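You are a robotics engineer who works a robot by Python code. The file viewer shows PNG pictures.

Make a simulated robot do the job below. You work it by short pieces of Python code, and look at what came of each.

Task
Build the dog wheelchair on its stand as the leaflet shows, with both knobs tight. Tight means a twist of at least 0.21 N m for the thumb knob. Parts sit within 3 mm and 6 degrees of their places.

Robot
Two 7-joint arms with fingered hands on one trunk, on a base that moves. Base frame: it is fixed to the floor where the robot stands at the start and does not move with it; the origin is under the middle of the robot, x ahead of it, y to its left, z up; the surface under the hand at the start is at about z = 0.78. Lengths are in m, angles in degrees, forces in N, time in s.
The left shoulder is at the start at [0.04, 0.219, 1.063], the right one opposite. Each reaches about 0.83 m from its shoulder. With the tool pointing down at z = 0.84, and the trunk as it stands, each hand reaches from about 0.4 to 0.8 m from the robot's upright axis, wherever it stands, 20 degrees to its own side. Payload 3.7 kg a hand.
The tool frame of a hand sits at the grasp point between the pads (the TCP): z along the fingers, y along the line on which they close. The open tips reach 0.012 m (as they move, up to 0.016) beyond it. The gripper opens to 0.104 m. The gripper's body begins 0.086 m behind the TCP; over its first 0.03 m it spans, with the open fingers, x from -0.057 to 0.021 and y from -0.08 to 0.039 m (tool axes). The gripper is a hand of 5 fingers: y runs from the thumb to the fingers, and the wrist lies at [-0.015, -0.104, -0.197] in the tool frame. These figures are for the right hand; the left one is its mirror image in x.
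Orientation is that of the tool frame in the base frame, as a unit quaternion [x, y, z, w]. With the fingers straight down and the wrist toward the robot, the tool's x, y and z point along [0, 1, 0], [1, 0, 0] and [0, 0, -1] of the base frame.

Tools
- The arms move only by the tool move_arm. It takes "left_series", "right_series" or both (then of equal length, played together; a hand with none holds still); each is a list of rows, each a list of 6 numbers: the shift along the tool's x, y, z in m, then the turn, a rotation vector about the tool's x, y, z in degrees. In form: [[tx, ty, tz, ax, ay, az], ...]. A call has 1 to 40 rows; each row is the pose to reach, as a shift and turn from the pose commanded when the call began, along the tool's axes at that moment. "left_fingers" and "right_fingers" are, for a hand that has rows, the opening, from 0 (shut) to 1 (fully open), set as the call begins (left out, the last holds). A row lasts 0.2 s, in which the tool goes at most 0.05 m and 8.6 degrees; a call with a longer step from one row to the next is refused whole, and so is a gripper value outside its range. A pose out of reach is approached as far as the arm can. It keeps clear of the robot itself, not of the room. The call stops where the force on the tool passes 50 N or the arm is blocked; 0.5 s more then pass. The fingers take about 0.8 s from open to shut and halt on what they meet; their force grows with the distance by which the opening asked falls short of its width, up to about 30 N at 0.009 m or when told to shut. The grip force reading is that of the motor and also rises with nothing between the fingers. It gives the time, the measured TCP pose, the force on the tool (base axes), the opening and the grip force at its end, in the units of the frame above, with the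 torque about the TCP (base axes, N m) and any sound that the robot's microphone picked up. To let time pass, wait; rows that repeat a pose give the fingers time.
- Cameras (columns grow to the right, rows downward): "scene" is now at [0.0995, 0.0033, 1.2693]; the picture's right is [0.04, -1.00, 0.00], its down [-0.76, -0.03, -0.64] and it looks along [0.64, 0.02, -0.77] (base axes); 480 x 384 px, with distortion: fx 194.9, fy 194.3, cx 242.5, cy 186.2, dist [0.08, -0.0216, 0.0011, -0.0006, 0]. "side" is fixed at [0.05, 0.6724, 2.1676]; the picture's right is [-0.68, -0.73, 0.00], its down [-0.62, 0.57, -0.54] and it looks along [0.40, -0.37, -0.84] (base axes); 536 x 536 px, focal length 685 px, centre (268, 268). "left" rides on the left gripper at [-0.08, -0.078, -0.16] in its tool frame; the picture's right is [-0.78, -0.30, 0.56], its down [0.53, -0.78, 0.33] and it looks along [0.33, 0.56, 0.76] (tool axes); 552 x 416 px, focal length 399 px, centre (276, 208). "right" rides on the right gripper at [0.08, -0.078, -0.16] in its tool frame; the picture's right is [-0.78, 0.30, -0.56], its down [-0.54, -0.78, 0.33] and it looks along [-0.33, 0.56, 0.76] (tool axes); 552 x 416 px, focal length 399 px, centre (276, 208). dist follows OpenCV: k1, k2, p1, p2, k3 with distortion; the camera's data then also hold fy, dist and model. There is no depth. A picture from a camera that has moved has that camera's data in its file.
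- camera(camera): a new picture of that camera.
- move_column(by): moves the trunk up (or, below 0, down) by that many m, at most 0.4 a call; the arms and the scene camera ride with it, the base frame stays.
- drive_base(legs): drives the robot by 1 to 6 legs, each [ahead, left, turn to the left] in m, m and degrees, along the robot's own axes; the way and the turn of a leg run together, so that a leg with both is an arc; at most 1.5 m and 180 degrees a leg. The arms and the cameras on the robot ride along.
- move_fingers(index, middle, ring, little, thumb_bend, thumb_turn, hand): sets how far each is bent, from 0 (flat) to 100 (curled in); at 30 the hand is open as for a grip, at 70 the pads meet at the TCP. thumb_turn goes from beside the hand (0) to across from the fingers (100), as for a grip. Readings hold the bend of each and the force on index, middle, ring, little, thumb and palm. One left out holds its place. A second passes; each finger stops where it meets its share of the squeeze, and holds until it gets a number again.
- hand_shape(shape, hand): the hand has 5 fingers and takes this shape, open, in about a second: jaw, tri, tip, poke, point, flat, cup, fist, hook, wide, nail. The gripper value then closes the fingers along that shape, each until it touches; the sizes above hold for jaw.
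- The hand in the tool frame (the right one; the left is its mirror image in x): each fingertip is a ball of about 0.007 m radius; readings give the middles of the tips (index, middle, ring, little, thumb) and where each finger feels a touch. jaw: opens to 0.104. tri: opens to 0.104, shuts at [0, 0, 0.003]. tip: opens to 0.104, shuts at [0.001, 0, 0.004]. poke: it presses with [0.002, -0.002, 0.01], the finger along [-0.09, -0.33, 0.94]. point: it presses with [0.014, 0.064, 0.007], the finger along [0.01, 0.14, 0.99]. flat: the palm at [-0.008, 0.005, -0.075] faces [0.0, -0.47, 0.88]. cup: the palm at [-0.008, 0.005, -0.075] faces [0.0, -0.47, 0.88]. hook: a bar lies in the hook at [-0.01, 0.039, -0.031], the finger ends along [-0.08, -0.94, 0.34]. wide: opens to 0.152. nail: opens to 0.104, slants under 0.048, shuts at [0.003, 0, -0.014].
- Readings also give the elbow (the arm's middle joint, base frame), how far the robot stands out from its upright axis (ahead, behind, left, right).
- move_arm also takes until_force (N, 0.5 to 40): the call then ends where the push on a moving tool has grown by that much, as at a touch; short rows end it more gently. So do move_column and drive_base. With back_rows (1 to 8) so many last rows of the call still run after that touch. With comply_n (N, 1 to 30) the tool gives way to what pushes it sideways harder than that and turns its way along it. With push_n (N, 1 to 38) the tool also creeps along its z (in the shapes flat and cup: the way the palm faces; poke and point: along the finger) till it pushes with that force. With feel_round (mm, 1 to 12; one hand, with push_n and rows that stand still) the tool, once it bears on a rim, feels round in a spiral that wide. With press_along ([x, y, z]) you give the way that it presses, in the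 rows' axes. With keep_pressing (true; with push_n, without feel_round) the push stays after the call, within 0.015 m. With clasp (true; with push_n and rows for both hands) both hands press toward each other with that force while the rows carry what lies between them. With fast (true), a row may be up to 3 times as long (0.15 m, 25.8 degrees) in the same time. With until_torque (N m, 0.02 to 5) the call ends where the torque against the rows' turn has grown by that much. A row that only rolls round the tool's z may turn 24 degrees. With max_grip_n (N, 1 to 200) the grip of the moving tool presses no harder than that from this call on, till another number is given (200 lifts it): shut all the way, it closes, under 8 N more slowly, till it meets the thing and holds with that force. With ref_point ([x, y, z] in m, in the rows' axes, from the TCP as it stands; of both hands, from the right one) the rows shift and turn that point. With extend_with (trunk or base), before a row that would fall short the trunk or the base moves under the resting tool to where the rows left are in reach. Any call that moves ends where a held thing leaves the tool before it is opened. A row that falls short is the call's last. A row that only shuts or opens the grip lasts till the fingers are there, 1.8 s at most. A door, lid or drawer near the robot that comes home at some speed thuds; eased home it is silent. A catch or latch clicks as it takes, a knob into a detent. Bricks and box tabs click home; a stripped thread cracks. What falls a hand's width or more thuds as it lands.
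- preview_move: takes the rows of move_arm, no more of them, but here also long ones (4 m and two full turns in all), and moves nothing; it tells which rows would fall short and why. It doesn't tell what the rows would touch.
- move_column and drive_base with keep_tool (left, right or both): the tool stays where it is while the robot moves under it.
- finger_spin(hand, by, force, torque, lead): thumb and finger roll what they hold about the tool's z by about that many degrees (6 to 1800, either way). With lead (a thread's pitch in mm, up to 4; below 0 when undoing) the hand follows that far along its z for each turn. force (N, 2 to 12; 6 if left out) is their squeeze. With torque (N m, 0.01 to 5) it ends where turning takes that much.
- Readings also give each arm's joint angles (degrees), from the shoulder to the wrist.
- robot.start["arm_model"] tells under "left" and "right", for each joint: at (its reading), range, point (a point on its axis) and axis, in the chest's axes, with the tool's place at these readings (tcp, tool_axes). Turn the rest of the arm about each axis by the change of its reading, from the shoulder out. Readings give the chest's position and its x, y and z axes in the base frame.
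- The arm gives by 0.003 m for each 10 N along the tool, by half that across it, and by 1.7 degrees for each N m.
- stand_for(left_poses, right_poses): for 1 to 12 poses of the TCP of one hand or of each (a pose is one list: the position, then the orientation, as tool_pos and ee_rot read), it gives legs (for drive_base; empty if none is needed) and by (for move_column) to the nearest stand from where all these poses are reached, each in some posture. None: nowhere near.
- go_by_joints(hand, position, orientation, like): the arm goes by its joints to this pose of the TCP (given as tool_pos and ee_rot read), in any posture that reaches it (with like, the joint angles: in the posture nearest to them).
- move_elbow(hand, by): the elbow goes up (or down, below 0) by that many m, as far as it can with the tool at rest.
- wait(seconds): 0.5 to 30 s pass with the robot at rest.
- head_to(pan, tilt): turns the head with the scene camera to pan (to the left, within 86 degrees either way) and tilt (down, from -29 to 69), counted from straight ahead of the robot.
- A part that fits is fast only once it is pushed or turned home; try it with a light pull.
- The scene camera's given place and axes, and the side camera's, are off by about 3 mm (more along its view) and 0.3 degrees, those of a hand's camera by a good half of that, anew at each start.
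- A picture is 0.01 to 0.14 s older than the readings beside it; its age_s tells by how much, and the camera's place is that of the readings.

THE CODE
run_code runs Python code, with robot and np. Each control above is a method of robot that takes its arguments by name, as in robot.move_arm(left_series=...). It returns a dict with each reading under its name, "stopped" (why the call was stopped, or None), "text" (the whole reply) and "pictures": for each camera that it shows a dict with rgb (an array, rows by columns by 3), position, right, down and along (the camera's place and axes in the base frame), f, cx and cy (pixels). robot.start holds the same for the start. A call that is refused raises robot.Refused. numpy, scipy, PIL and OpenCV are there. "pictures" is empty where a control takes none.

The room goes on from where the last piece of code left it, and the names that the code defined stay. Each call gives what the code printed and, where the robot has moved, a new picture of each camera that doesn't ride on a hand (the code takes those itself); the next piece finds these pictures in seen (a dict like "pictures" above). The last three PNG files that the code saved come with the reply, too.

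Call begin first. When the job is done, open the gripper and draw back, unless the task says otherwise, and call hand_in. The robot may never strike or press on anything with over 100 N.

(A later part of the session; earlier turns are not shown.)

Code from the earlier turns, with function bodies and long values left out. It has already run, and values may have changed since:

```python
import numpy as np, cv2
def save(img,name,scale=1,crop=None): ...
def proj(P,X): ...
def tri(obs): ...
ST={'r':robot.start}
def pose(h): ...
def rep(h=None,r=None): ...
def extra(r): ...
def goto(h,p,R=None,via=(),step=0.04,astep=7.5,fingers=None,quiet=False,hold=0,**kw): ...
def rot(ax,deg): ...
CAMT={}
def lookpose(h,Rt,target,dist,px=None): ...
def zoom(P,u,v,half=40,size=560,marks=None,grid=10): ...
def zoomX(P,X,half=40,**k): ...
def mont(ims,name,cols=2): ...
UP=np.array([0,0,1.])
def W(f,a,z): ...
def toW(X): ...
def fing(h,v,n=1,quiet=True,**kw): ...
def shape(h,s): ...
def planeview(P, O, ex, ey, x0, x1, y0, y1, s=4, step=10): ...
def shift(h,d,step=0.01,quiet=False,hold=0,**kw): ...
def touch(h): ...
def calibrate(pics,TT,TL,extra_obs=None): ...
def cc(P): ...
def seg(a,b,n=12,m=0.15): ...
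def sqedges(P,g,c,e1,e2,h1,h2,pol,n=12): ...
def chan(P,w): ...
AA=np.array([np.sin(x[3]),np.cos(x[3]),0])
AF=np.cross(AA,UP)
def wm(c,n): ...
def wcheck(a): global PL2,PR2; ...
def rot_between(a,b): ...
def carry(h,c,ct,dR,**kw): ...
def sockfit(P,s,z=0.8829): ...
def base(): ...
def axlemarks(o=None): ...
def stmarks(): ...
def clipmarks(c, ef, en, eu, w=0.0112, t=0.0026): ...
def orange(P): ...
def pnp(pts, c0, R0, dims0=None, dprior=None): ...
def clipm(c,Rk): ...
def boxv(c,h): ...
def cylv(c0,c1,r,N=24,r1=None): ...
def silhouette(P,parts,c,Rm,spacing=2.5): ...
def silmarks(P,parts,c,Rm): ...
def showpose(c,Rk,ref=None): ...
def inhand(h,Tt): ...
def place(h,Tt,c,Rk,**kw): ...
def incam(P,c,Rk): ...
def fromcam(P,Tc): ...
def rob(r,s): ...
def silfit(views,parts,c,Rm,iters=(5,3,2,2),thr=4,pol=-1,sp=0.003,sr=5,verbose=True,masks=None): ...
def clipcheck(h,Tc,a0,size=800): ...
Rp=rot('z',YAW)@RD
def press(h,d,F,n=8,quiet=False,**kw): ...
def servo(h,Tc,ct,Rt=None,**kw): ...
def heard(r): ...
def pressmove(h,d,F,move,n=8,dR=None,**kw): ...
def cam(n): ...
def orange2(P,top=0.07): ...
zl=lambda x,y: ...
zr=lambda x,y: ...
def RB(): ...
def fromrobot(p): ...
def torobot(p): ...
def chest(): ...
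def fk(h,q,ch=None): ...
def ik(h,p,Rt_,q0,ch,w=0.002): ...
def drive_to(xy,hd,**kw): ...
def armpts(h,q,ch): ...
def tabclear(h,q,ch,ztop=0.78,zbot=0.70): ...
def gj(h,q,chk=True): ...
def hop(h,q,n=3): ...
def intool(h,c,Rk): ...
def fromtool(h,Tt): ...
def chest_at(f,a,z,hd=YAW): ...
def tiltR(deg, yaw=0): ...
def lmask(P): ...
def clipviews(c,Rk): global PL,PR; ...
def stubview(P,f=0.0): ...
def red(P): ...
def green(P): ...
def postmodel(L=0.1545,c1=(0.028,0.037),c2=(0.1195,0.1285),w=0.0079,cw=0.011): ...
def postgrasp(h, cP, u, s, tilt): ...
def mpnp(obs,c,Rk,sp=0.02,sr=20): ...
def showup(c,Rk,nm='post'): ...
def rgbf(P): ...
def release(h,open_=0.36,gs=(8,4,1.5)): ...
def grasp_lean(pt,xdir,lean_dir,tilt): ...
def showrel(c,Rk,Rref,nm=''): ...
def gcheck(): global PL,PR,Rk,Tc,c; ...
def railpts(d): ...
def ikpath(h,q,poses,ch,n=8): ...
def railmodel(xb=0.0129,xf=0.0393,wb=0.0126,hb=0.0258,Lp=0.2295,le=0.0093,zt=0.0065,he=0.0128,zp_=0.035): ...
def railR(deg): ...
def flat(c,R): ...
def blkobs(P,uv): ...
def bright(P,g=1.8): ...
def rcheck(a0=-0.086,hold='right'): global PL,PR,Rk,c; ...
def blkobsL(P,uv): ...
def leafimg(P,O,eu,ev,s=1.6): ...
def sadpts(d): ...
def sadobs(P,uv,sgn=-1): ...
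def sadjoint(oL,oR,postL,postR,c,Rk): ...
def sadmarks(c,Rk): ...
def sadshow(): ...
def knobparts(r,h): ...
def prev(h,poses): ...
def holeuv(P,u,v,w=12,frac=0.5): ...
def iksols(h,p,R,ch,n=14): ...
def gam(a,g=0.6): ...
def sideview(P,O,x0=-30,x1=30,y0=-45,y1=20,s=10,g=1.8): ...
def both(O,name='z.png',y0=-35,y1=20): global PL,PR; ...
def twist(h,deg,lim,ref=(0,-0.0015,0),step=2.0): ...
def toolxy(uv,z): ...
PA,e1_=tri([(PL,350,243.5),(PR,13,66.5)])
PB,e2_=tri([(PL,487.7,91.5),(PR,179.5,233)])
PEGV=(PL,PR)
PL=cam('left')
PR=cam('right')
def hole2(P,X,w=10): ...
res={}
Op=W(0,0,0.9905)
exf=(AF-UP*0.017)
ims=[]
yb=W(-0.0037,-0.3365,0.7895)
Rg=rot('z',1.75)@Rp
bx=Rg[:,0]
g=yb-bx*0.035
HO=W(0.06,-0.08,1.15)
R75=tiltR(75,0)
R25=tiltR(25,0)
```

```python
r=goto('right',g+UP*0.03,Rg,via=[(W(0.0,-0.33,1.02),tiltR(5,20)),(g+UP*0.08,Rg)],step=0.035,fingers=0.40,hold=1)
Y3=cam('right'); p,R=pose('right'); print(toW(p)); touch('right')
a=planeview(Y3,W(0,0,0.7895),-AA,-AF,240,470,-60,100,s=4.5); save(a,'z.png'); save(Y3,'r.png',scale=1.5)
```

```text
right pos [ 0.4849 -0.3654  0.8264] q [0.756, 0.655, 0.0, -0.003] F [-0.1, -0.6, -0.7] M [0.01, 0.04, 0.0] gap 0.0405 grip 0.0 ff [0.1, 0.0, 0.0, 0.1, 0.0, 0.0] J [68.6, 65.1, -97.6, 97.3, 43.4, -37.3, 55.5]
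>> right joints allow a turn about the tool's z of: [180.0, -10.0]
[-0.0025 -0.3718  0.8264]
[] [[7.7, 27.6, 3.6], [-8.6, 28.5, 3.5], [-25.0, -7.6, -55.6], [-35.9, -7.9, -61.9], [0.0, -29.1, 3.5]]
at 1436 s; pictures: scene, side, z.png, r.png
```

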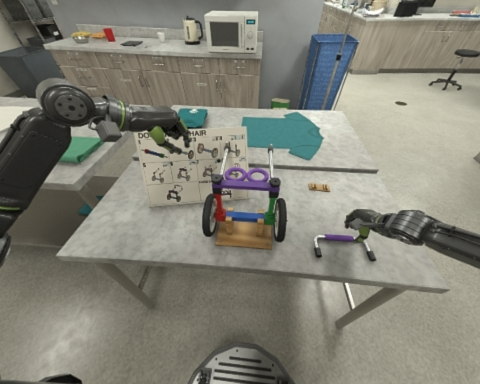

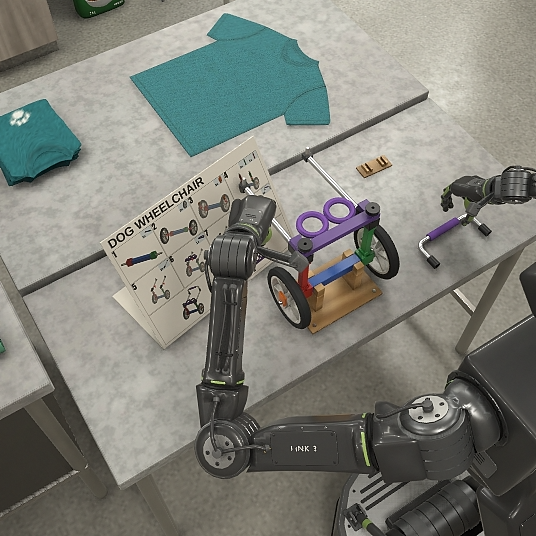

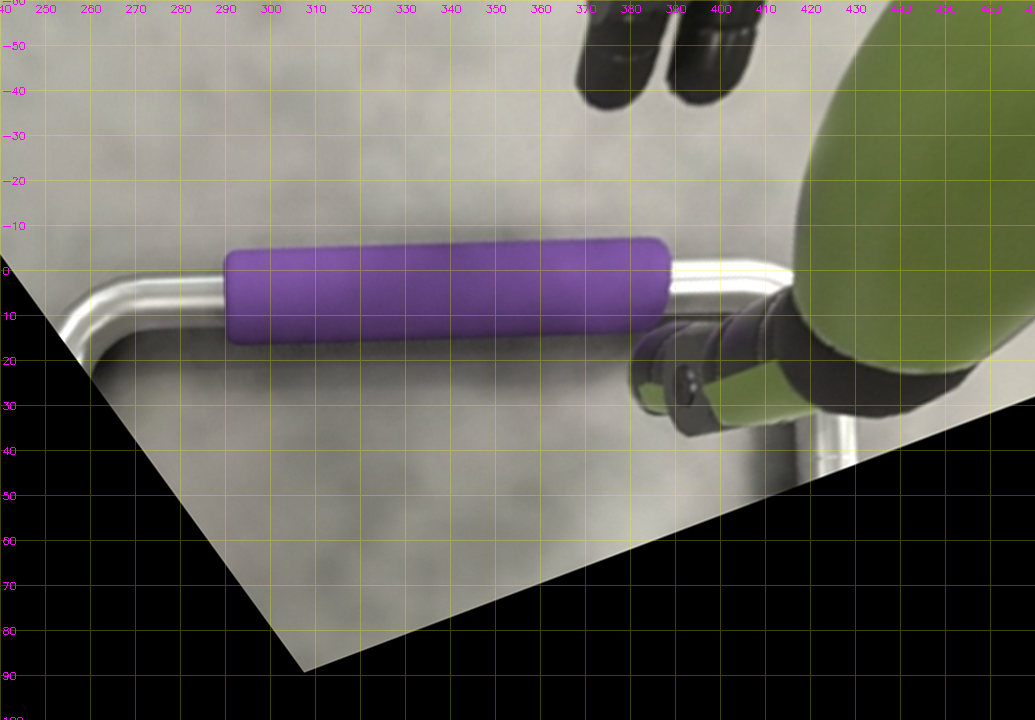

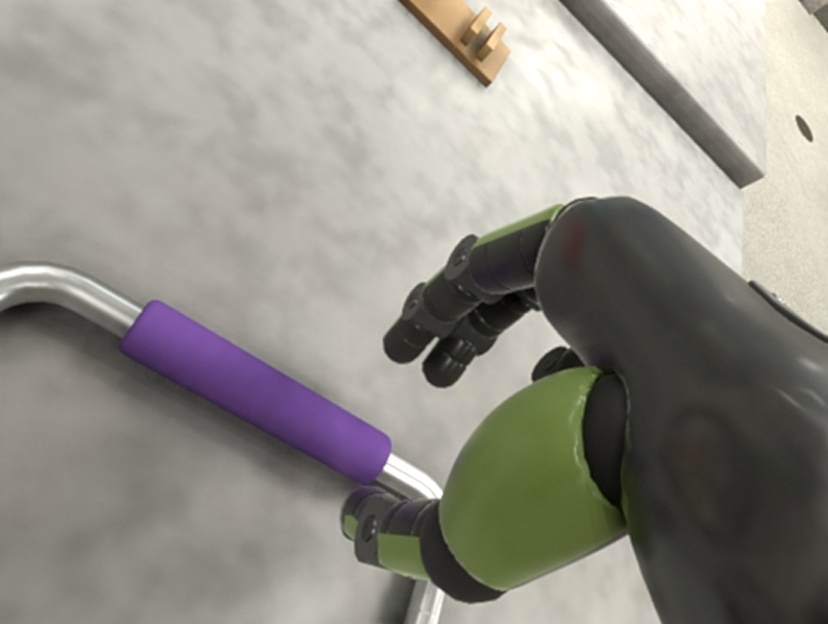

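```python
r=goto('right',W(-0.003,-0.3700,0.800),Rg,step=0.01,quiet=True)
r=shift('right',-UP*0.012,step=0.002,until_force=2.5); print(toW(pose('right')[0]))
r=fing('right',0,n=2,max_grip_n=8,quiet=False); touch('right')
Ya=cam('right')
r=fing('right',0,n=2,max_grip_n=16,quiet=False); touch('right')
r=shift('right',UP*0.02,step=0.005); touch('right')
Yb=cam('right'); mont([Ya['rgb'],Yb['rgb']],'r.png')
```

```text
right pos [ 0.4862 -0.3625  0.7924] q [0.759, 0.651, 0.0, 0.002] F [0.5, -0.5, 0.0] M [0.03, 0.01, 0.03] gap 0.0405 grip 0.1 ff [0.1, 0.0, 0.0, 0.1, 0.6, 0.1] J [63.6, 62.2, -96.6, 93.7, 37.1, -35.1, 60.3]
STOPPED stopped in row 5 (right hand): the force on the tool changed by as much as was asked; the commanded pose now lies on the row's line, as far along as the tool got
>> right joints allow a turn about the tool's z of: [160.0, -10.0] | stopped in row 5 (right hand): the force on the tool changed by as much as was asked; the commanded pose now lies on the row's line, as far along as the tool got
[-0.0018 -0.3687  0.7924]
right pos [ 0.4858 -0.3642  0.7927] q [0.759, 0.651, -0.001, 0.003] F [-0.4, 0.4, 1.2] M [0.01, 0.03, -0.02] gap 0.0177 grip 0.1 ff [0.3, 0.0, 0.1, 0.0, 1.7, 0.0] J [63.7, 62.3, -96.7, 93.7, 37.3, -35.1, 60.2]
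>> right joints allow a turn about the tool's z of: [160.0, -10.0]
['right_touch: [-, -, -, -, [0.0043, -0.0247, 0.0132]]'] [[8.6, 13.8, 4.8], [-8.4, 15.5, 4.5], [-25.0, -7.6, -55.6], [-35.9, -7.9, -61.9], [0.4, -20.2, 2.4]]
right pos [ 0.4862 -0.3641  0.7923] q [0.759, 0.651, 0.001, 0.003] F [0.1, 0.3, -0.4] M [0.03, -0.03, -0.04] gap 0.0122 grip 15.9 ff [9.3, 7.0, 0.0, 0.1, 15.5, 0.0] J [63.5, 62.2, -96.6, 93.7, 37.0, -35.1, 60.4]
>> right joints allow a turn about the tool's z of: [160.0, -10.0]
['right_touch: [[0.0077, 0.007, 0.0029], [-0.009, 0.0066, 0.0031], -, -, [-0.0002, -0.0124, 0.0016]]'] [[8.9, 11.2, 4.8], [-9.1, 10.8, 3.1], [-25.3, -7.4, -61.2], [-36.2, -7.1, -66.6], [-0.2, -17.7, 3.5]]
right pos [ 0.4862 -0.3633  0.811 ] q [0.759, 0.651, 0.0, 0.004] F [-0.1, 0.2, -1.6] M [-0.02, 0.01, -0.03] gap 0.0121 grip 15.6 ff [8.2, 7.5, 0.0, 0.1, 15.4, 0.0] J [65.6, 63.9, -96.1, 96.4, 39.5, -37.2, 58.4]
>> right joints allow a turn about the tool's z of: [170.0, -10.0]
['right_touch: [[0.0092, 0.0066, 0.0032], [-0.0091, 0.0068, 0.0029], -, -, [-0.0009, -0.0138, 0.002]]'] [[8.9, 11.2, 4.8], [-9.1, 10.8, 3.1], [-25.1, -3.8, -65.8], [-36.5, -5.1, -71.5], [-0.2, -17.7, 3.5]]
at 1443 s; pictures: scene, side, r.png
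```

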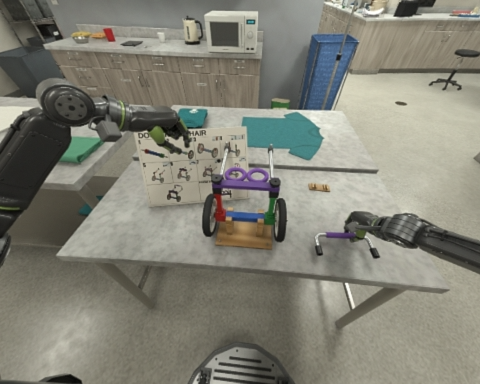

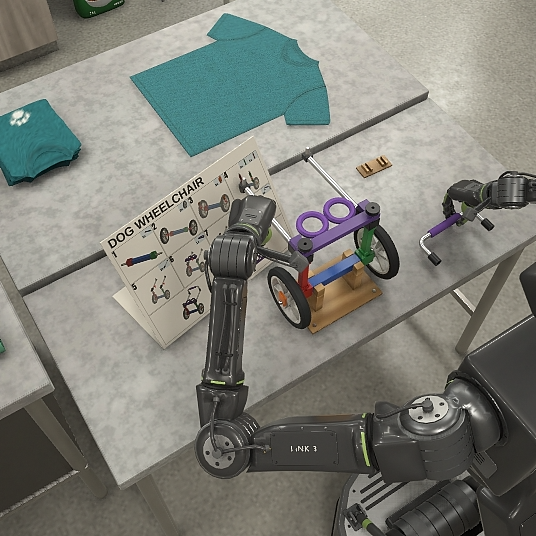

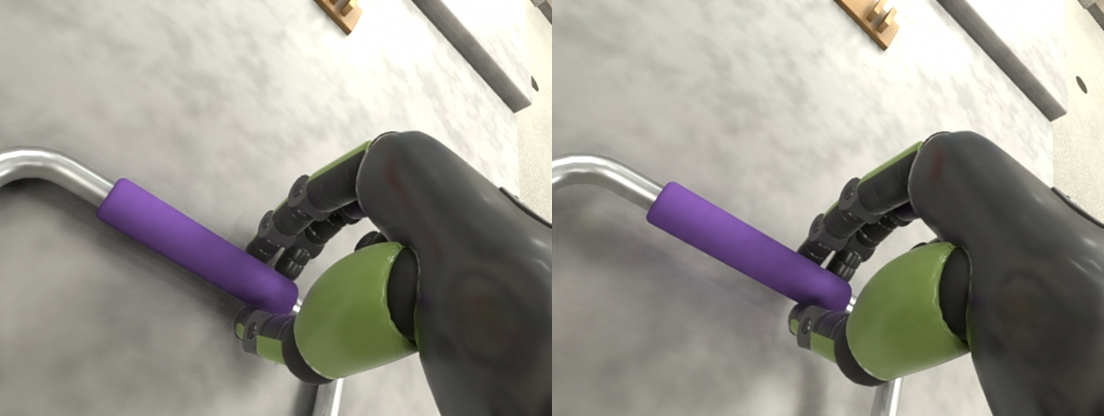

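```python
HO=W(0.12,-0.02,1.16); R80=tiltR(80,0); R30=tiltR(30,0)
print(ikpath('left',np.array(ST['r']['left_joint angles']),[(W(0.08,0.16,1.23),R30),(HO+AA*0.02-R30[:,2]*0.05,R30),(HO+AA*0.02,R30)],chest()))
r=goto('left',W(0.08,0.17,1.23),R30,step=0.03)
shape('left','tri'); fing('left',0.5,n=2,max_grip_n=200)
r=goto('right',W(0.05,-0.35,1.12),tiltR(55,0),via=[(W(0.0,-0.37,0.90),tiltR(8,1))],step=0.02,astep=4); touch('right')
r=goto('right',HO-AA*0.033,R80,via=[(W(0.10,-0.30,1.16),tiltR(70,0))],step=0.02,astep=4); touch('right')
PL=cam('left'); PR=cam('right'); S=cam('scene'); mont([PL['rgb'],PR['rgb']],'r.png'); save(S,'s.png',scale=4,crop=(140,60,380,260))
```

```text
[([73.0, 36.0, -39.0, 110.0, 32.0, -90.0, 43.0], np.float64(0.0), [-0.21, 0.37, 1.15]), ([77.0, 14.0, -53.0, 99.0, 16.0, -94.0, 53.0], np.float64(0.0), [-0.16, 0.25, 1.16]), ([73.0, 14.0, -55.0, 95.0, 13.0, -87.0, 55.0], np.float64(0.0), [-0.17, 0.25, 1.13])]
left pos [0.6615 0.152  1.2294] q [0.741, 0.619, 0.166, 0.201] F [-0.1, -0.1, 0.6] M [0.0, -0.04, 0.0] gap 0.0094 grip 0.0 ff [0.0, 0.0, 0.0, 0.0, 0.0, 0.0] J [73.1, 38.4, -38.9, 110.3, 32.8, -88.9, 42.8]
>> left joints allow a turn about the tool's z of: [200.0, -40.0]
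right pos [ 0.5397 -0.3537  1.1212] q [0.68, 0.57, 0.297, 0.353] F [0.1, 0.0, 0.0] M [-0.02, -0.03, 0.0] gap 0.0118 grip 15.9 ff [8.9, 6.5, 0.0, 0.0, 15.9, 0.1] J [63.5, 78.3, -73.7, 123.2, -18.0, -44.8, 99.6]
>> right joints allow a turn about the tool's z of: [120.0, -40.0]
['right_touch: [[0.009, 0.0071, 0.0048], [-0.0079, 0.007, 0.0036], -, -, [0.0012, -0.0126, 0.002]]'] [[8.9, 11.2, 4.8], [-8.2, 11.4, 3.9], [-25.1, -3.8, -65.8], [-36.5, -5.1, -71.5], [0.9, -18.3, 3.2]]
right pos [ 0.6632 -0.0725  1.1588] q [0.588, 0.491, 0.412, 0.493] F [-0.2, -0.5, -0.5] M [0.02, 0.01, 0.0] gap 0.0127 grip 16.2 ff [9.3, 6.0, 0.0, 0.0, 15.8, 0.1] J [65.2, 20.8, -80.7, 96.9, -50.5, -74.1, 95.3]
>> right joints allow a turn about the tool's z of: [120.0, -130.0]
['right_touch: [[0.0088, 0.0069, 0.0033], [-0.0084, 0.0069, 0.0035], -, -, [0.0015, -0.0126, 0.002]]'] [[8.9, 11.2, 4.8], [-8.2, 12.3, 4.7], [-25.1, -3.8, -65.8], [-36.5, -5.1, -71.5], [-0.2, -18.2, 3.5]]
at 1457 s; pictures: scene, side, r.png, s.png
```

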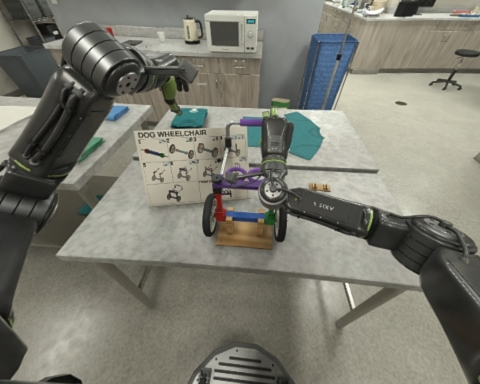

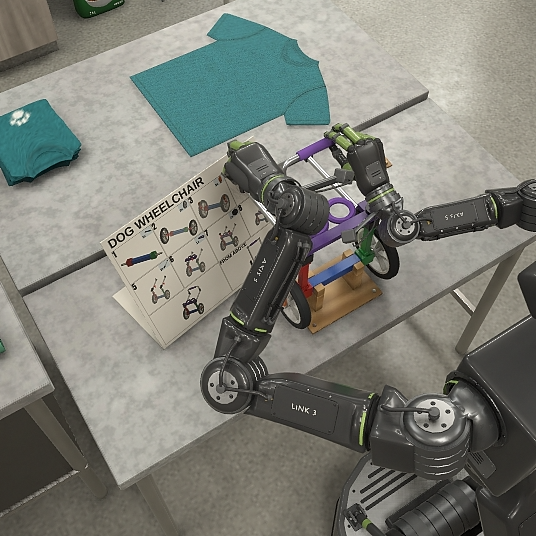

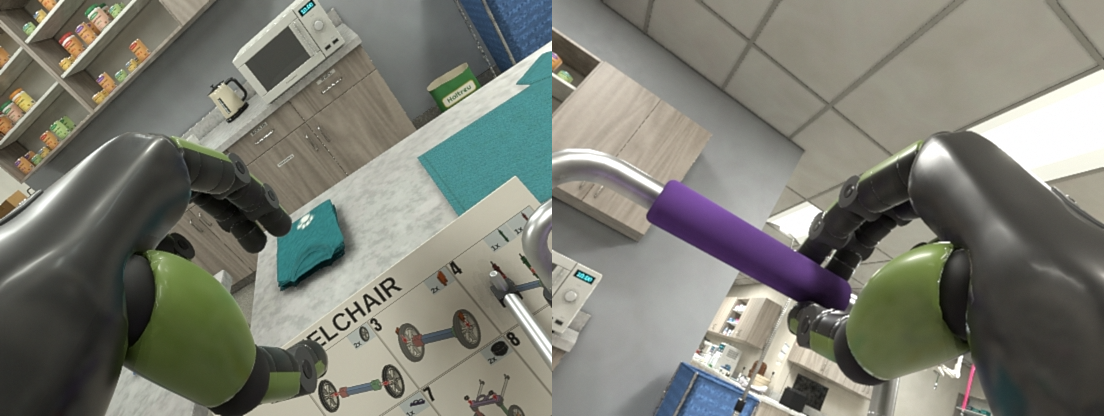

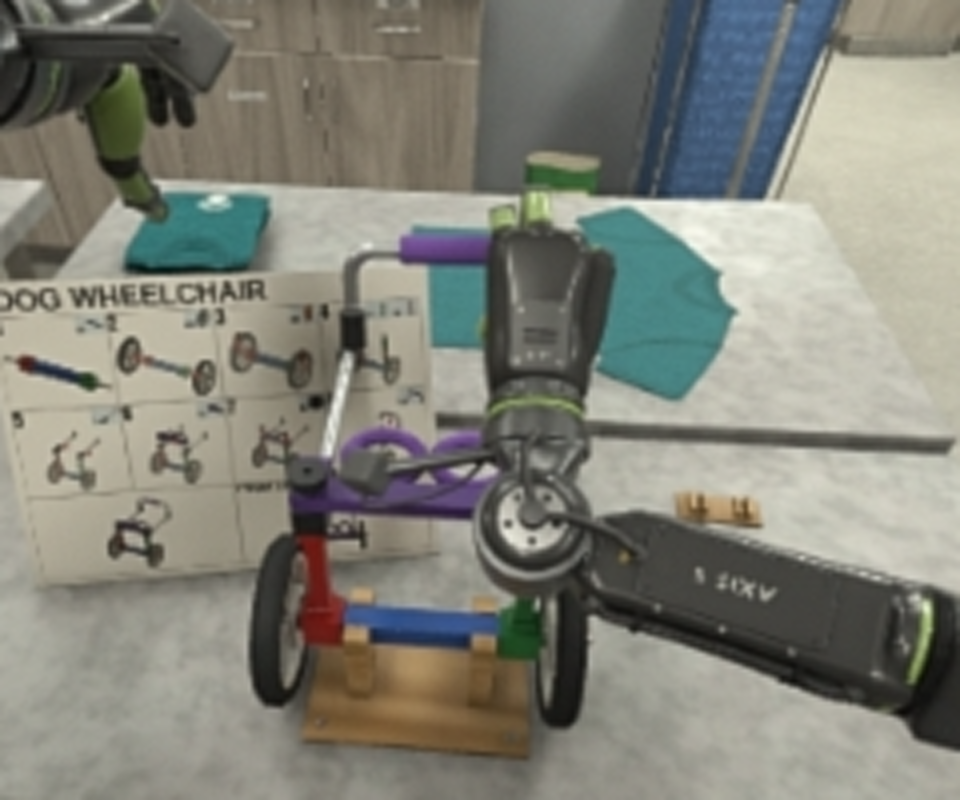

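```python
p,R=pose('right'); cy=p+R@np.array([0.033,-0.003,0.0035]); print(toW(cy))
YK=[cylv([-0.048,0,0],[0.048,0,0],0.0095,24)]+[cylv([s*0.085,0,-0.0745],[s*0.085,0,-0.0465],0.0097,24) for s in (1,-1)]
YL=[cylv([s*0.085,0,-0.0465],[s*0.085,0,-0.02],0.006,16) for s in (1,-1)]
Ry=np.column_stack([R[:,0],np.cross(R[:,1],R[:,0]),R[:,1]])
gl=cy+AA*0.020-R30[:,2]*0.003
r=goto('left',gl-R30[:,2]*0.045,R30,via=[(gl-R30[:,2]*0.07+AA*0.05,R30)],step=0.02,fingers=0.45,hold=1)
PL=cam('left'); PR=cam('right'); S=cam('scene')
mont([zoom(P,276,208,276,marks=silmarks(P,YK+YL,cy,Ry),grid=50) for P in (PL,PR)],'z.png')
```

```text
[ 0.1243 -0.0191  1.1552]
left pos [ 0.6517 -0.0175  1.1976] q [0.741, 0.62, 0.165, 0.198] F [0.0, 0.0, -0.5] M [0.01, 0.01, 0.01] gap 0.0468 grip 0.1 ff [0.1, 0.0, 0.0, 0.0, 0.1, 0.0] J [77.1, 13.6, -53.2, 98.8, 16.0, -94.0, 53.9]
>> left joints allow a turn about the tool's z of: [150.0, -40.0]
at 1460 s; pictures: scene, side, z.png
```

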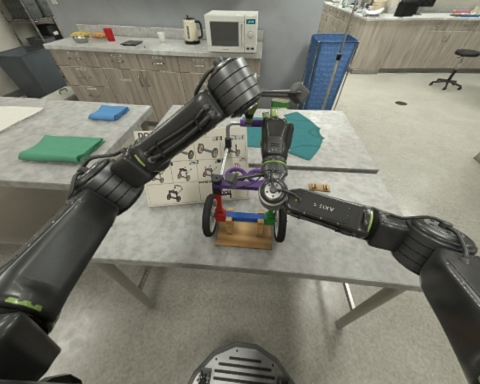

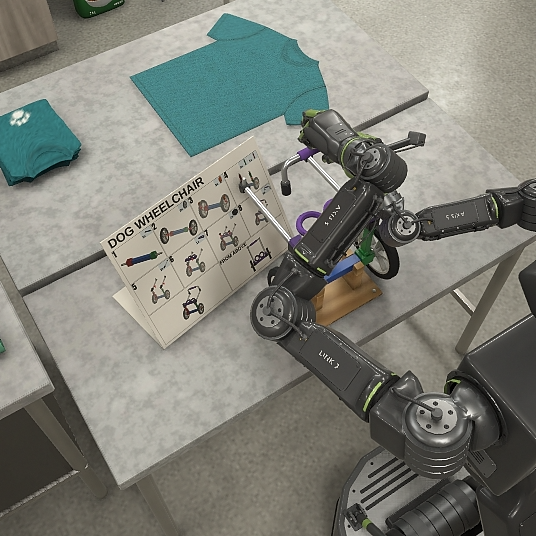

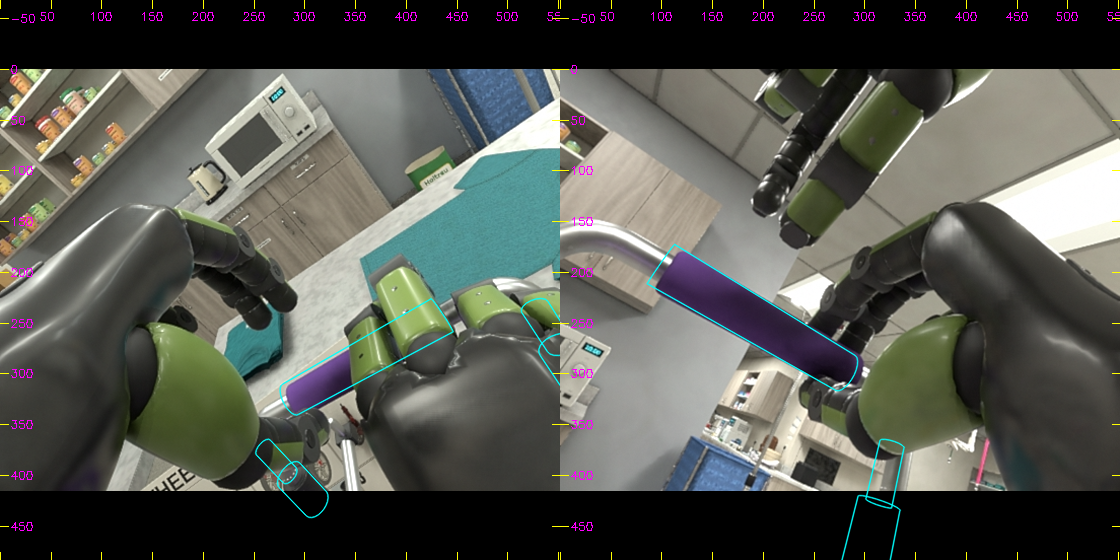

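```python
r=goto('left',gl+R30[:,2]*0.001+R30[:,1]*0.001,R30,step=0.008,until_force=3,hold=1)
PL=cam('left'); PR=cam('right'); La,Ra_=PL,PR
r=fing('left',0,n=2,max_grip_n=6); rep(); touch('left')
PL=cam('left'); PR=cam('right')
mont([La['rgb'],Ra_['rgb'],PL['rgb'],PR['rgb']],'z.png')
```

```text
left pos [ 0.6751 -0.0215  1.1571] q [0.741, 0.62, 0.165, 0.198] F [0.3, -0.3, 1.3] M [0.0, 0.0, -0.02] gap 0.0468 grip 0.0 ff [0.1, 0.0, 0.0, 0.0, 0.0, 0.0] J [73.7, 14.6, -55.9, 95.2, 13.5, -87.0, 55.5]
>> left joints allow a turn about the tool's z of: [140.0, -70.0]
left pos [ 0.6751 -0.0215  1.157 ] q [0.741, 0.62, 0.165, 0.198] F [0.3, 0.4, -0.6] M [-0.01, 0.04, 0.03] gap 0.0156 grip 5.9 ff [2.8, 3.0, 0.0, 0.0, 5.4, 0.1] J [73.7, 14.6, -55.9, 95.2, 13.5, -87.0, 55.5]
right pos [ 0.6628 -0.0753  1.1585] q [0.588, 0.491, 0.412, 0.493] F [0.8, -0.4, -0.8] M [-0.03, -0.05, 0.0] gap 0.0127 grip 16.0 ff [8.2, 6.5, 0.0, 0.0, 15.4, 0.0] J [64.9, 20.9, -80.8, 97.0, -50.7, -74.2, 95.4]
['left_touch: [[-0.0079, 0.0075, 0.0029], [0.0094, 0.0071, 0.0025], -, -, [0.0005, -0.0122, 0.0012]]'] [[-8.3, 12.9, 4.5], [8.4, 13.0, 4.1], [25.5, -6.7, -59.1], [36.0, -8.0, -65.5], [0.2, -18.7, 2.9]]
at 1465 s; pictures: scene, side, z.png
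```

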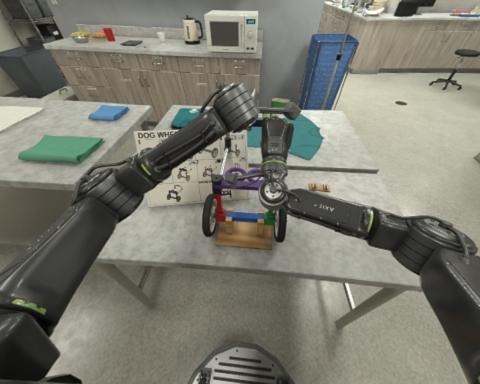

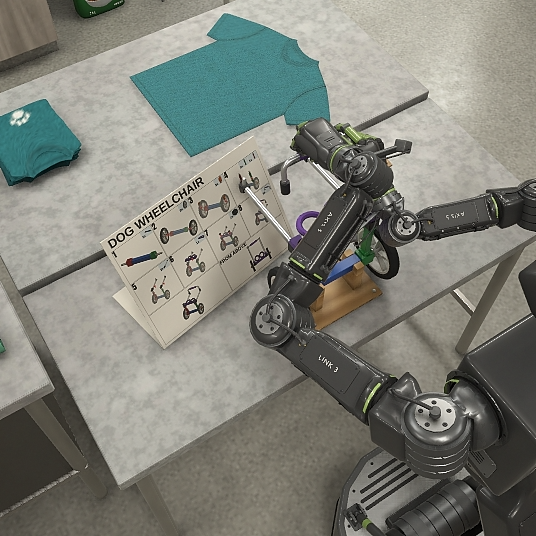

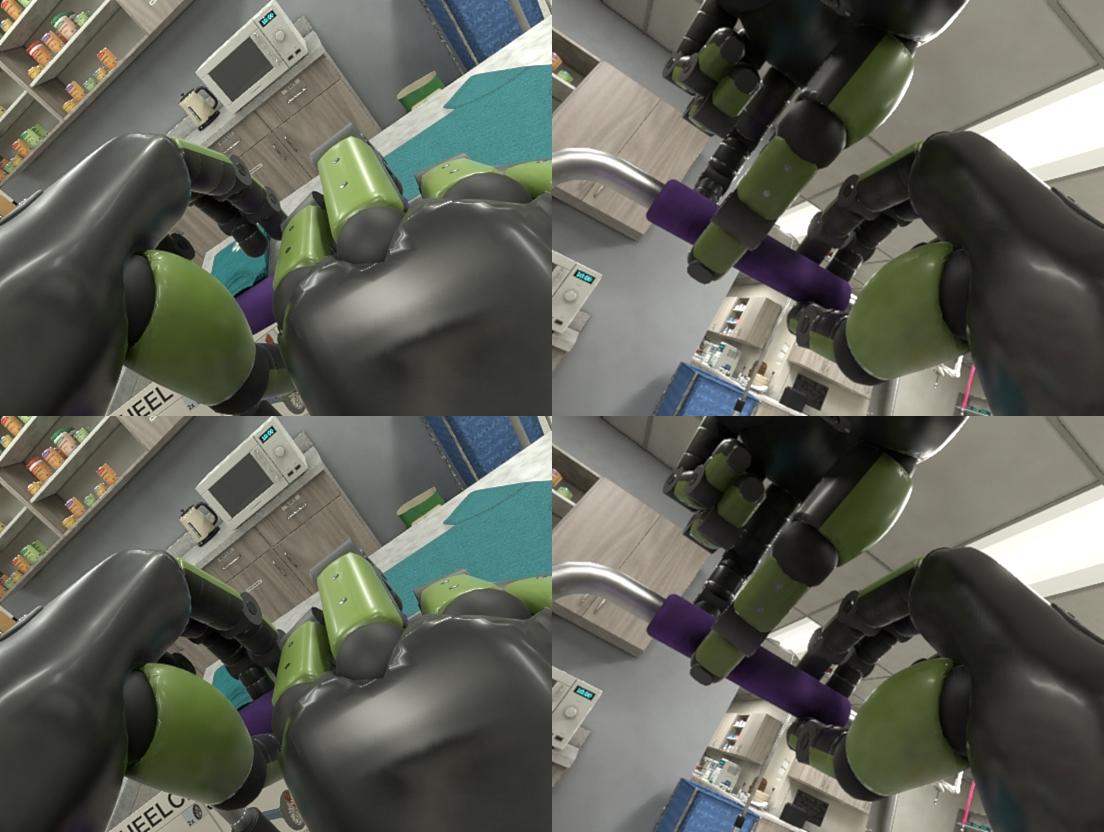

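```python
r=fing('left',0,n=3,max_grip_n=18); rep('left'); touch('left')
release('right',0.42); fing('right',0.42,n=1,max_grip_n=200)
p,R=pose('right')
r=goto('right',p-R[:,2]*0.045,R,step=0.01,until_force=3)
rep('left'); touch('left')
r=goto('right',p-R[:,2]*0.05-AA*0.14,R,step=0.02)
PL=cam('left'); PR=cam('right'); mont([PL['rgb'],PR['rgb']],'r.png')
```

```text
left pos [ 0.6752 -0.0214  1.1572] q [0.74, 0.621, 0.166, 0.198] F [-0.1, 0.5, 0.0] M [0.02, 0.03, -0.01] gap 0.0123 grip 18.3 ff [8.9, 8.2, 0.1, 0.0, 16.7, 0.1] J [73.7, 14.6, -55.9, 95.1, 13.5, -87.0, 55.5]
['left_touch: [[-0.0096, 0.0071, 0.0035], [0.0083, 0.0073, 0.0031], -, -, [0.0, -0.0122, 0.002]]'] [[-8.9, 12.5, 3.9], [7.8, 12.0, 4.6], [24.9, -5.1, -64.3], [37.3, -6.3, -69.9], [0.5, -16.8, 2.6]]
8 [-0.5, -2.6, -0.1] [4.9, 3.2, 0.1, 0.0, 8.3, 0.0] []
4 [-1.6, -2.6, -0.8] [3.8, 1.7, 0.1, 0.0, 5.4, 0.0] []
1.5 [-1.0, -2.0, 0.2] [2.5, 0.9, 0.0, 0.0, 3.4, 0.1] []
open [-0.1, -0.4, -0.4] [0.0, 0.1, 0.1, 0.0, 0.0, 0.1] []
right pos [ 0.6205 -0.0641  1.1677] q [0.588, 0.491, 0.413, 0.493] F [0.6, 0.6, -0.7] M [-0.02, 0.0, 0.06] gap 0.042 grip 0.1 ff [0.0, 0.0, 0.1, 0.0, 0.0, 0.0] J [63.9, 22.5, -81.3, 107.1, -50.2, -80.1, 89.3]
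>> right joints allow a turn about the tool's z of: [80.0, -130.0]
left pos [ 0.6757 -0.0212  1.1572] q [0.741, 0.62, 0.165, 0.198] F [0.5, 0.4, -0.2] M [-0.01, 0.02, -0.02] gap 0.0124 grip 18.1 ff [8.8, 7.4, 0.0, 0.0, 16.6, 0.0] J [73.8, 14.5, -55.9, 95.1, 13.5, -87.1, 55.4]
['left_touch: [[-0.0095, 0.007, 0.0032], [0.0077, 0.0062, 0.0027], -, -, [-0.0009, -0.0116, 0.0025]]'] [[-8.9, 12.5, 3.9], [7.8, 12.0, 4.6], [26.1, -4.6, -65.4], [37.3, -6.3, -69.9], [-0.8, -17.3, 3.2]]
right pos [ 0.5867 -0.2031  1.1658] q [0.588, 0.49, 0.413, 0.493] F [0.3, -0.8, 0.5] M [-0.02, 0.03, -0.01] gap 0.042 grip 0.0 ff [0.0, 0.0, 0.0, 0.1, 0.1, 0.1] J [61.0, 48.1, -78.2, 118.4, -50.5, -70.7, 100.4]
>> right joints allow a turn about the tool's z of: [160.0, -110.0]
at 1476 s; pictures: scene, side, r.png
```

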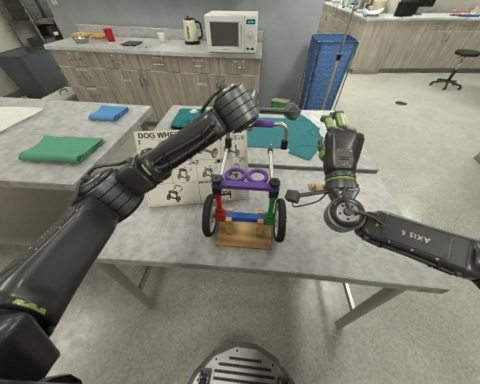

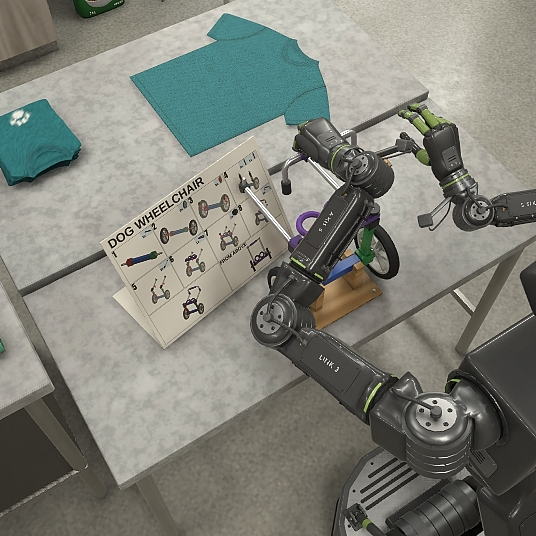

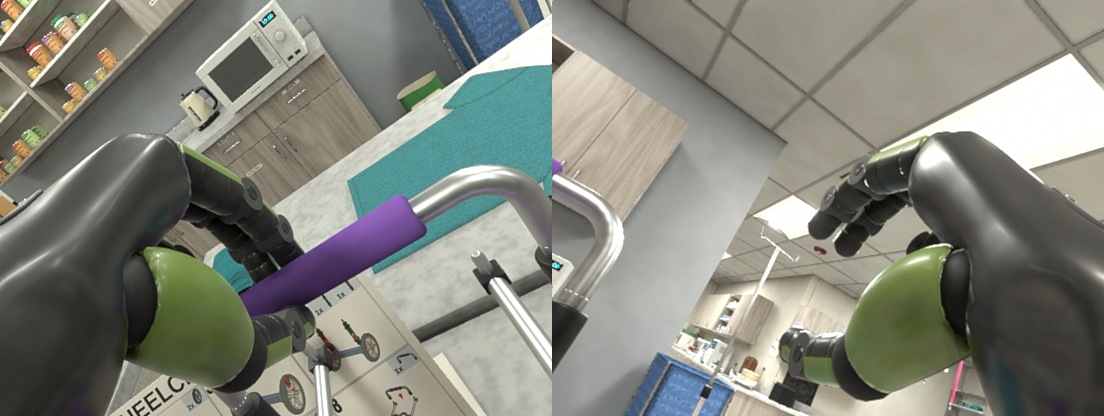

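```python
drive_to(W(-0.40,-0.025,0)[:2],base()[2])
print(toW(pose('left')[0]),toW(pose('right')[0]))
TG=W(0.234,-0.03,1.025)
for tl,yw,d,px in ((50,75,0.30,(140,190)),(48,65,0.30,(140,190)),(45,15,0.27,(140,190)),(45,25,0.28,(140,190))):
    Rr=tiltR(tl,yw); pr=lookpose('right',Rr,TG,d,px); print(tl,yw,toW(pr).round(3),'cam',toW(pr+Rr@CAMT['right'][0]).round(3),'wr',toW(pr+Rr@[-0.015,-0.104,-0.197]).round(3))
    print('   ',ikpath('right',np.array(ST['r']['right_joint angles']),[(pr,Rr)],chest()))
```

```text
base [0.1525, 0.0404, -10.3] [-0.4013 -0.031   0.    ] [0.667, 0.306, 0.353, 0.511] None
[ 0.233  -0.0011  1.1579] [ 0.1795 -0.194   1.1646]
50 75 [ 0.266 -0.163  1.046] cam [ 0.145 -0.309  1.089] wr [ 0.225 -0.377  1.093]
    [([91.0, 46.0, -111.0, 88.0, -90.0, -15.0, 171.0], np.float64(10.47), [-0.13, -0.46, 1.21])]
48 65 [ 0.243 -0.166  1.051] cam [ 0.099 -0.288  1.099] wr [ 0.166 -0.368  1.105]
    [([86.0, 50.0, -102.0, 92.0, -90.0, -7.0, 171.0], np.float64(7.19), [-0.14, -0.48, 1.19])]
45 15 [ 0.165 -0.118  1.048] cam [-0.018 -0.085  1.105] wr [-0.037 -0.188  1.114]
    [([68.0, 45.0, -84.0, 119.0, -9.0, -58.0, 86.0], np.float64(0.0), [-0.14, -0.46, 1.12])]
45 25 [ 0.173 -0.132  1.051] cam [-0.013 -0.132  1.108] wr [-0.014 -0.236  1.117]
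    [([73.0, 52.0, -88.0, 115.0, -9.0, -39.0, 89.0], np.float64(0.0), [-0.16, -0.49, 1.15])]
at 1478 s; pictures: scene, side
```

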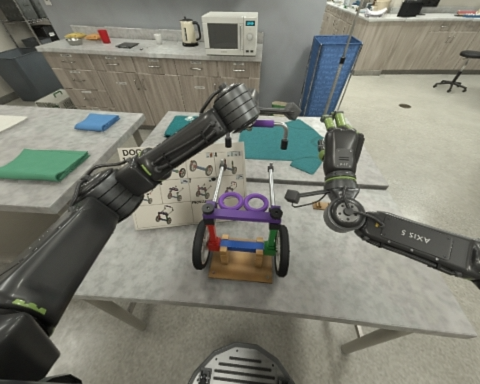

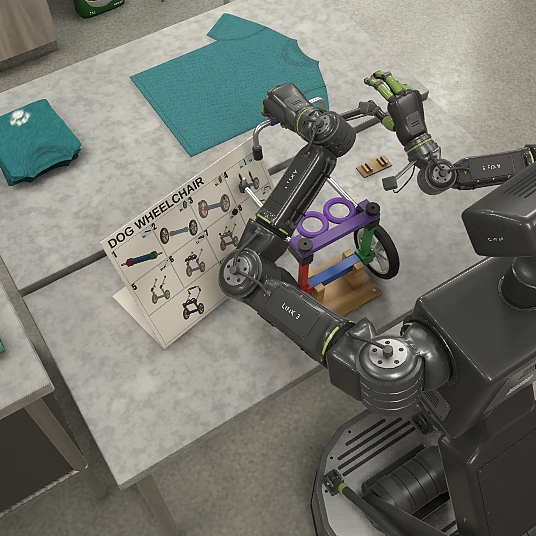

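```python
Rr=tiltR(45,20); pr=W(0.14,-0.16,1.065)
r=goto('right',pr,Rr,via=[(W(0.15,-0.21,1.12),tiltR(58,8))],step=0.02,fingers=0.1)
p,R=pose('left'); cyl_t=np.array([-0.023,-0.003,0.003])
RLy=tiltR(39,0)
r=goto('left',W(0.2355,0.0048,1.110)-RLy@cyl_t,RLy,step=0.015,hold=1)
PL=cam('left'); PR=cam('right'); mont([PL['rgb'],PR['rgb']],'r.png')
cy=W(0.2355,0.0048,1.110); Ry=rot(AA,1.0)@np.column_stack([AA,-AF,UP])
save(zoom(PR,140,140,140,size=1100,marks=silmarks(PR,YK+YL,cy,Ry)+[PA,PB],grid=20),'z.png')
```

```text
right pos [ 0.6602 -0.1827  1.0662] q [0.596, 0.706, 0.294, 0.246] F [-0.2, 0.4, -0.5] M [-0.02, 0.0, -0.04] gap 0.0106 grip 0.0 ff [0.0, 0.0, 0.0, 0.0, 0.0, 0.0] J [67.9, 58.3, -82.0, 126.2, -6.9, -47.5, 85.5]
>> right joints allow a turn about the tool's z of: [80.0, -310.0]
left pos [ 0.7894 -0.0134  1.114 ] q [0.722, 0.606, 0.214, 0.256] F [0.5, -0.5, -1.0] M [-0.01, 0.01, 0.04] gap 0.0124 grip 18.1 ff [9.3, 7.2, 0.0, 0.0, 17.2, 0.1] J [64.1, 22.0, -59.1, 102.3, 0.4, -77.6, 61.5]
>> left joints allow a turn about the tool's z of: [220.0, -100.0]
at 1481 s; pictures: scene, side, r.png, z.png
```

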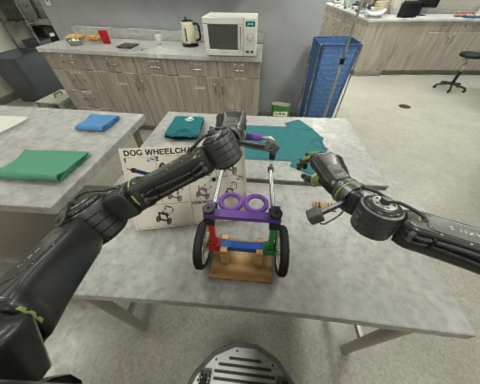

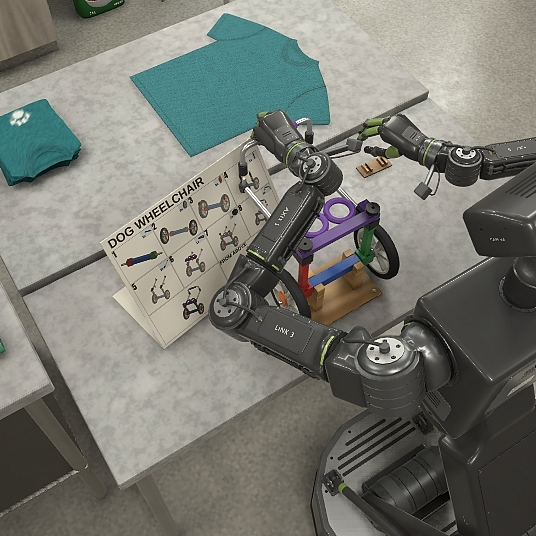

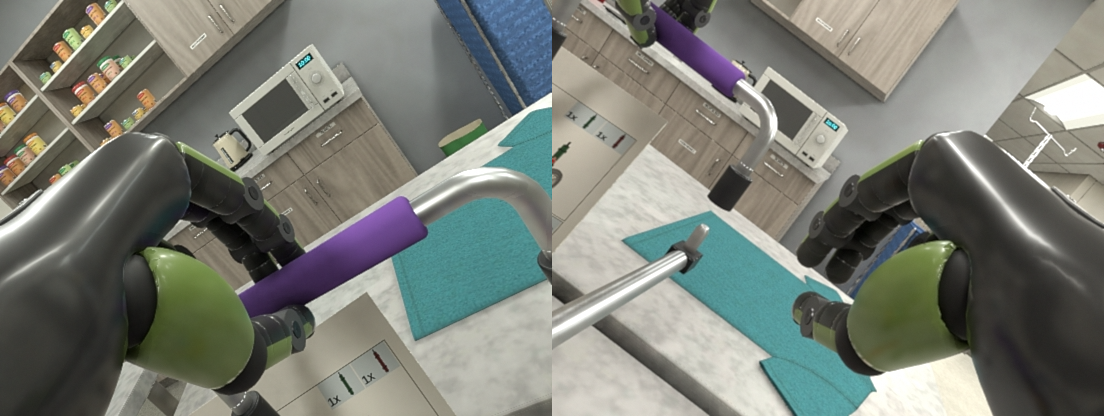

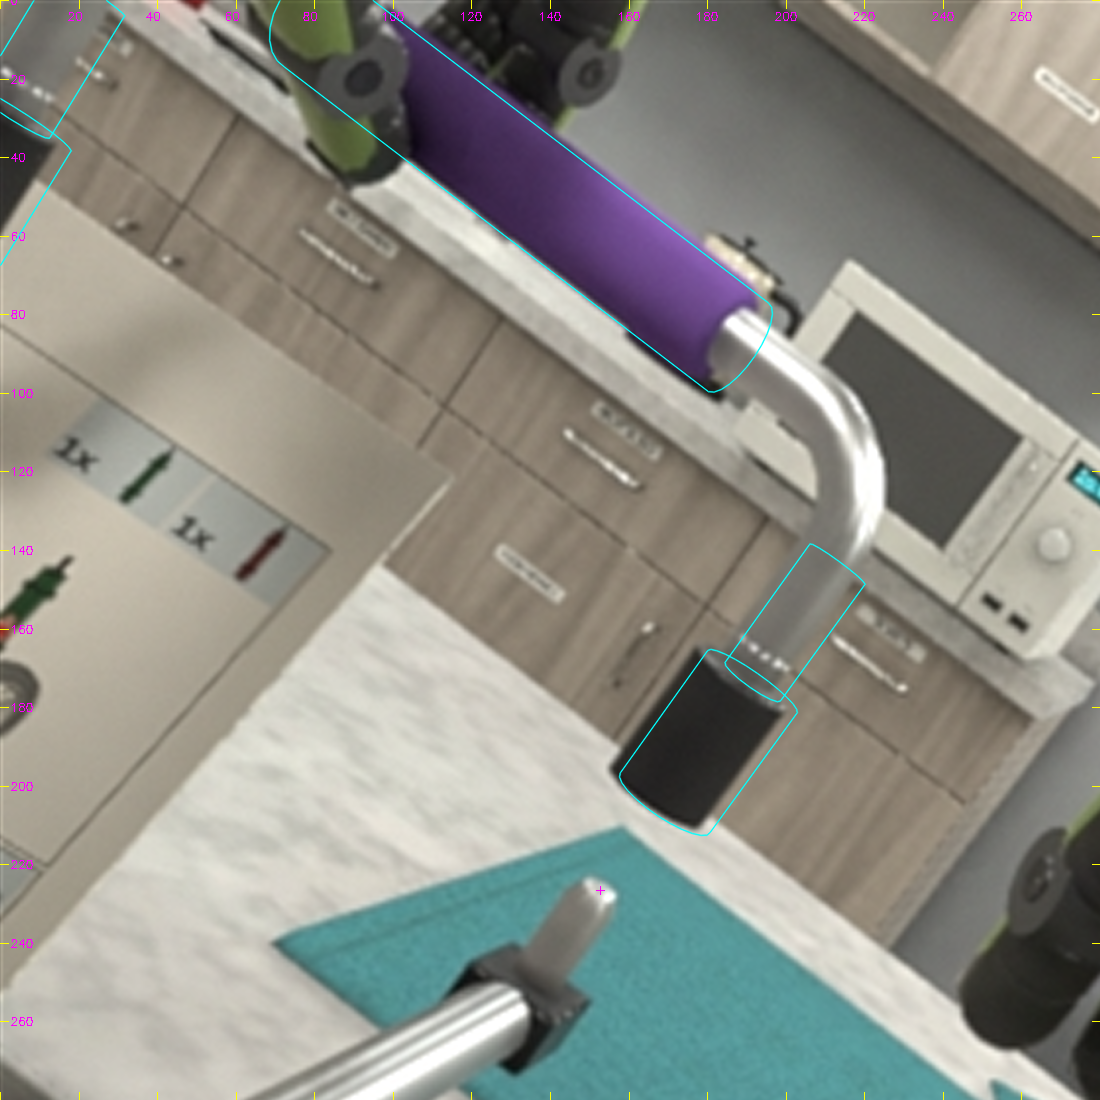

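```python
p,R=pose('right'); cpos=p+R@CAMT['right'][0]
RA=tiltR(45,31); pA=cpos+AA*0.005-UP*0.005-RA@CAMT['right'][0]; print(toW(pA))
r=goto('right',pA,RA,step=0.015,quiet=True); extra(r)
r=shift('left',-UP*0.010,step=0.005,hold=1,quiet=True); cy=cy-UP*0.01
VA=cam('right'); 
save(zoom(VA,130,170,140,size=1100,marks=silmarks(VA,YK+YL,cy,Ry)+[PA,PB],grid=20),'z.png')
```

```text
[ 0.1375 -0.1184  1.0608]
>> right joints allow a turn about the tool's z of: [100.0, -300.0]
at 1484 s; pictures: scene, side, z.png
```

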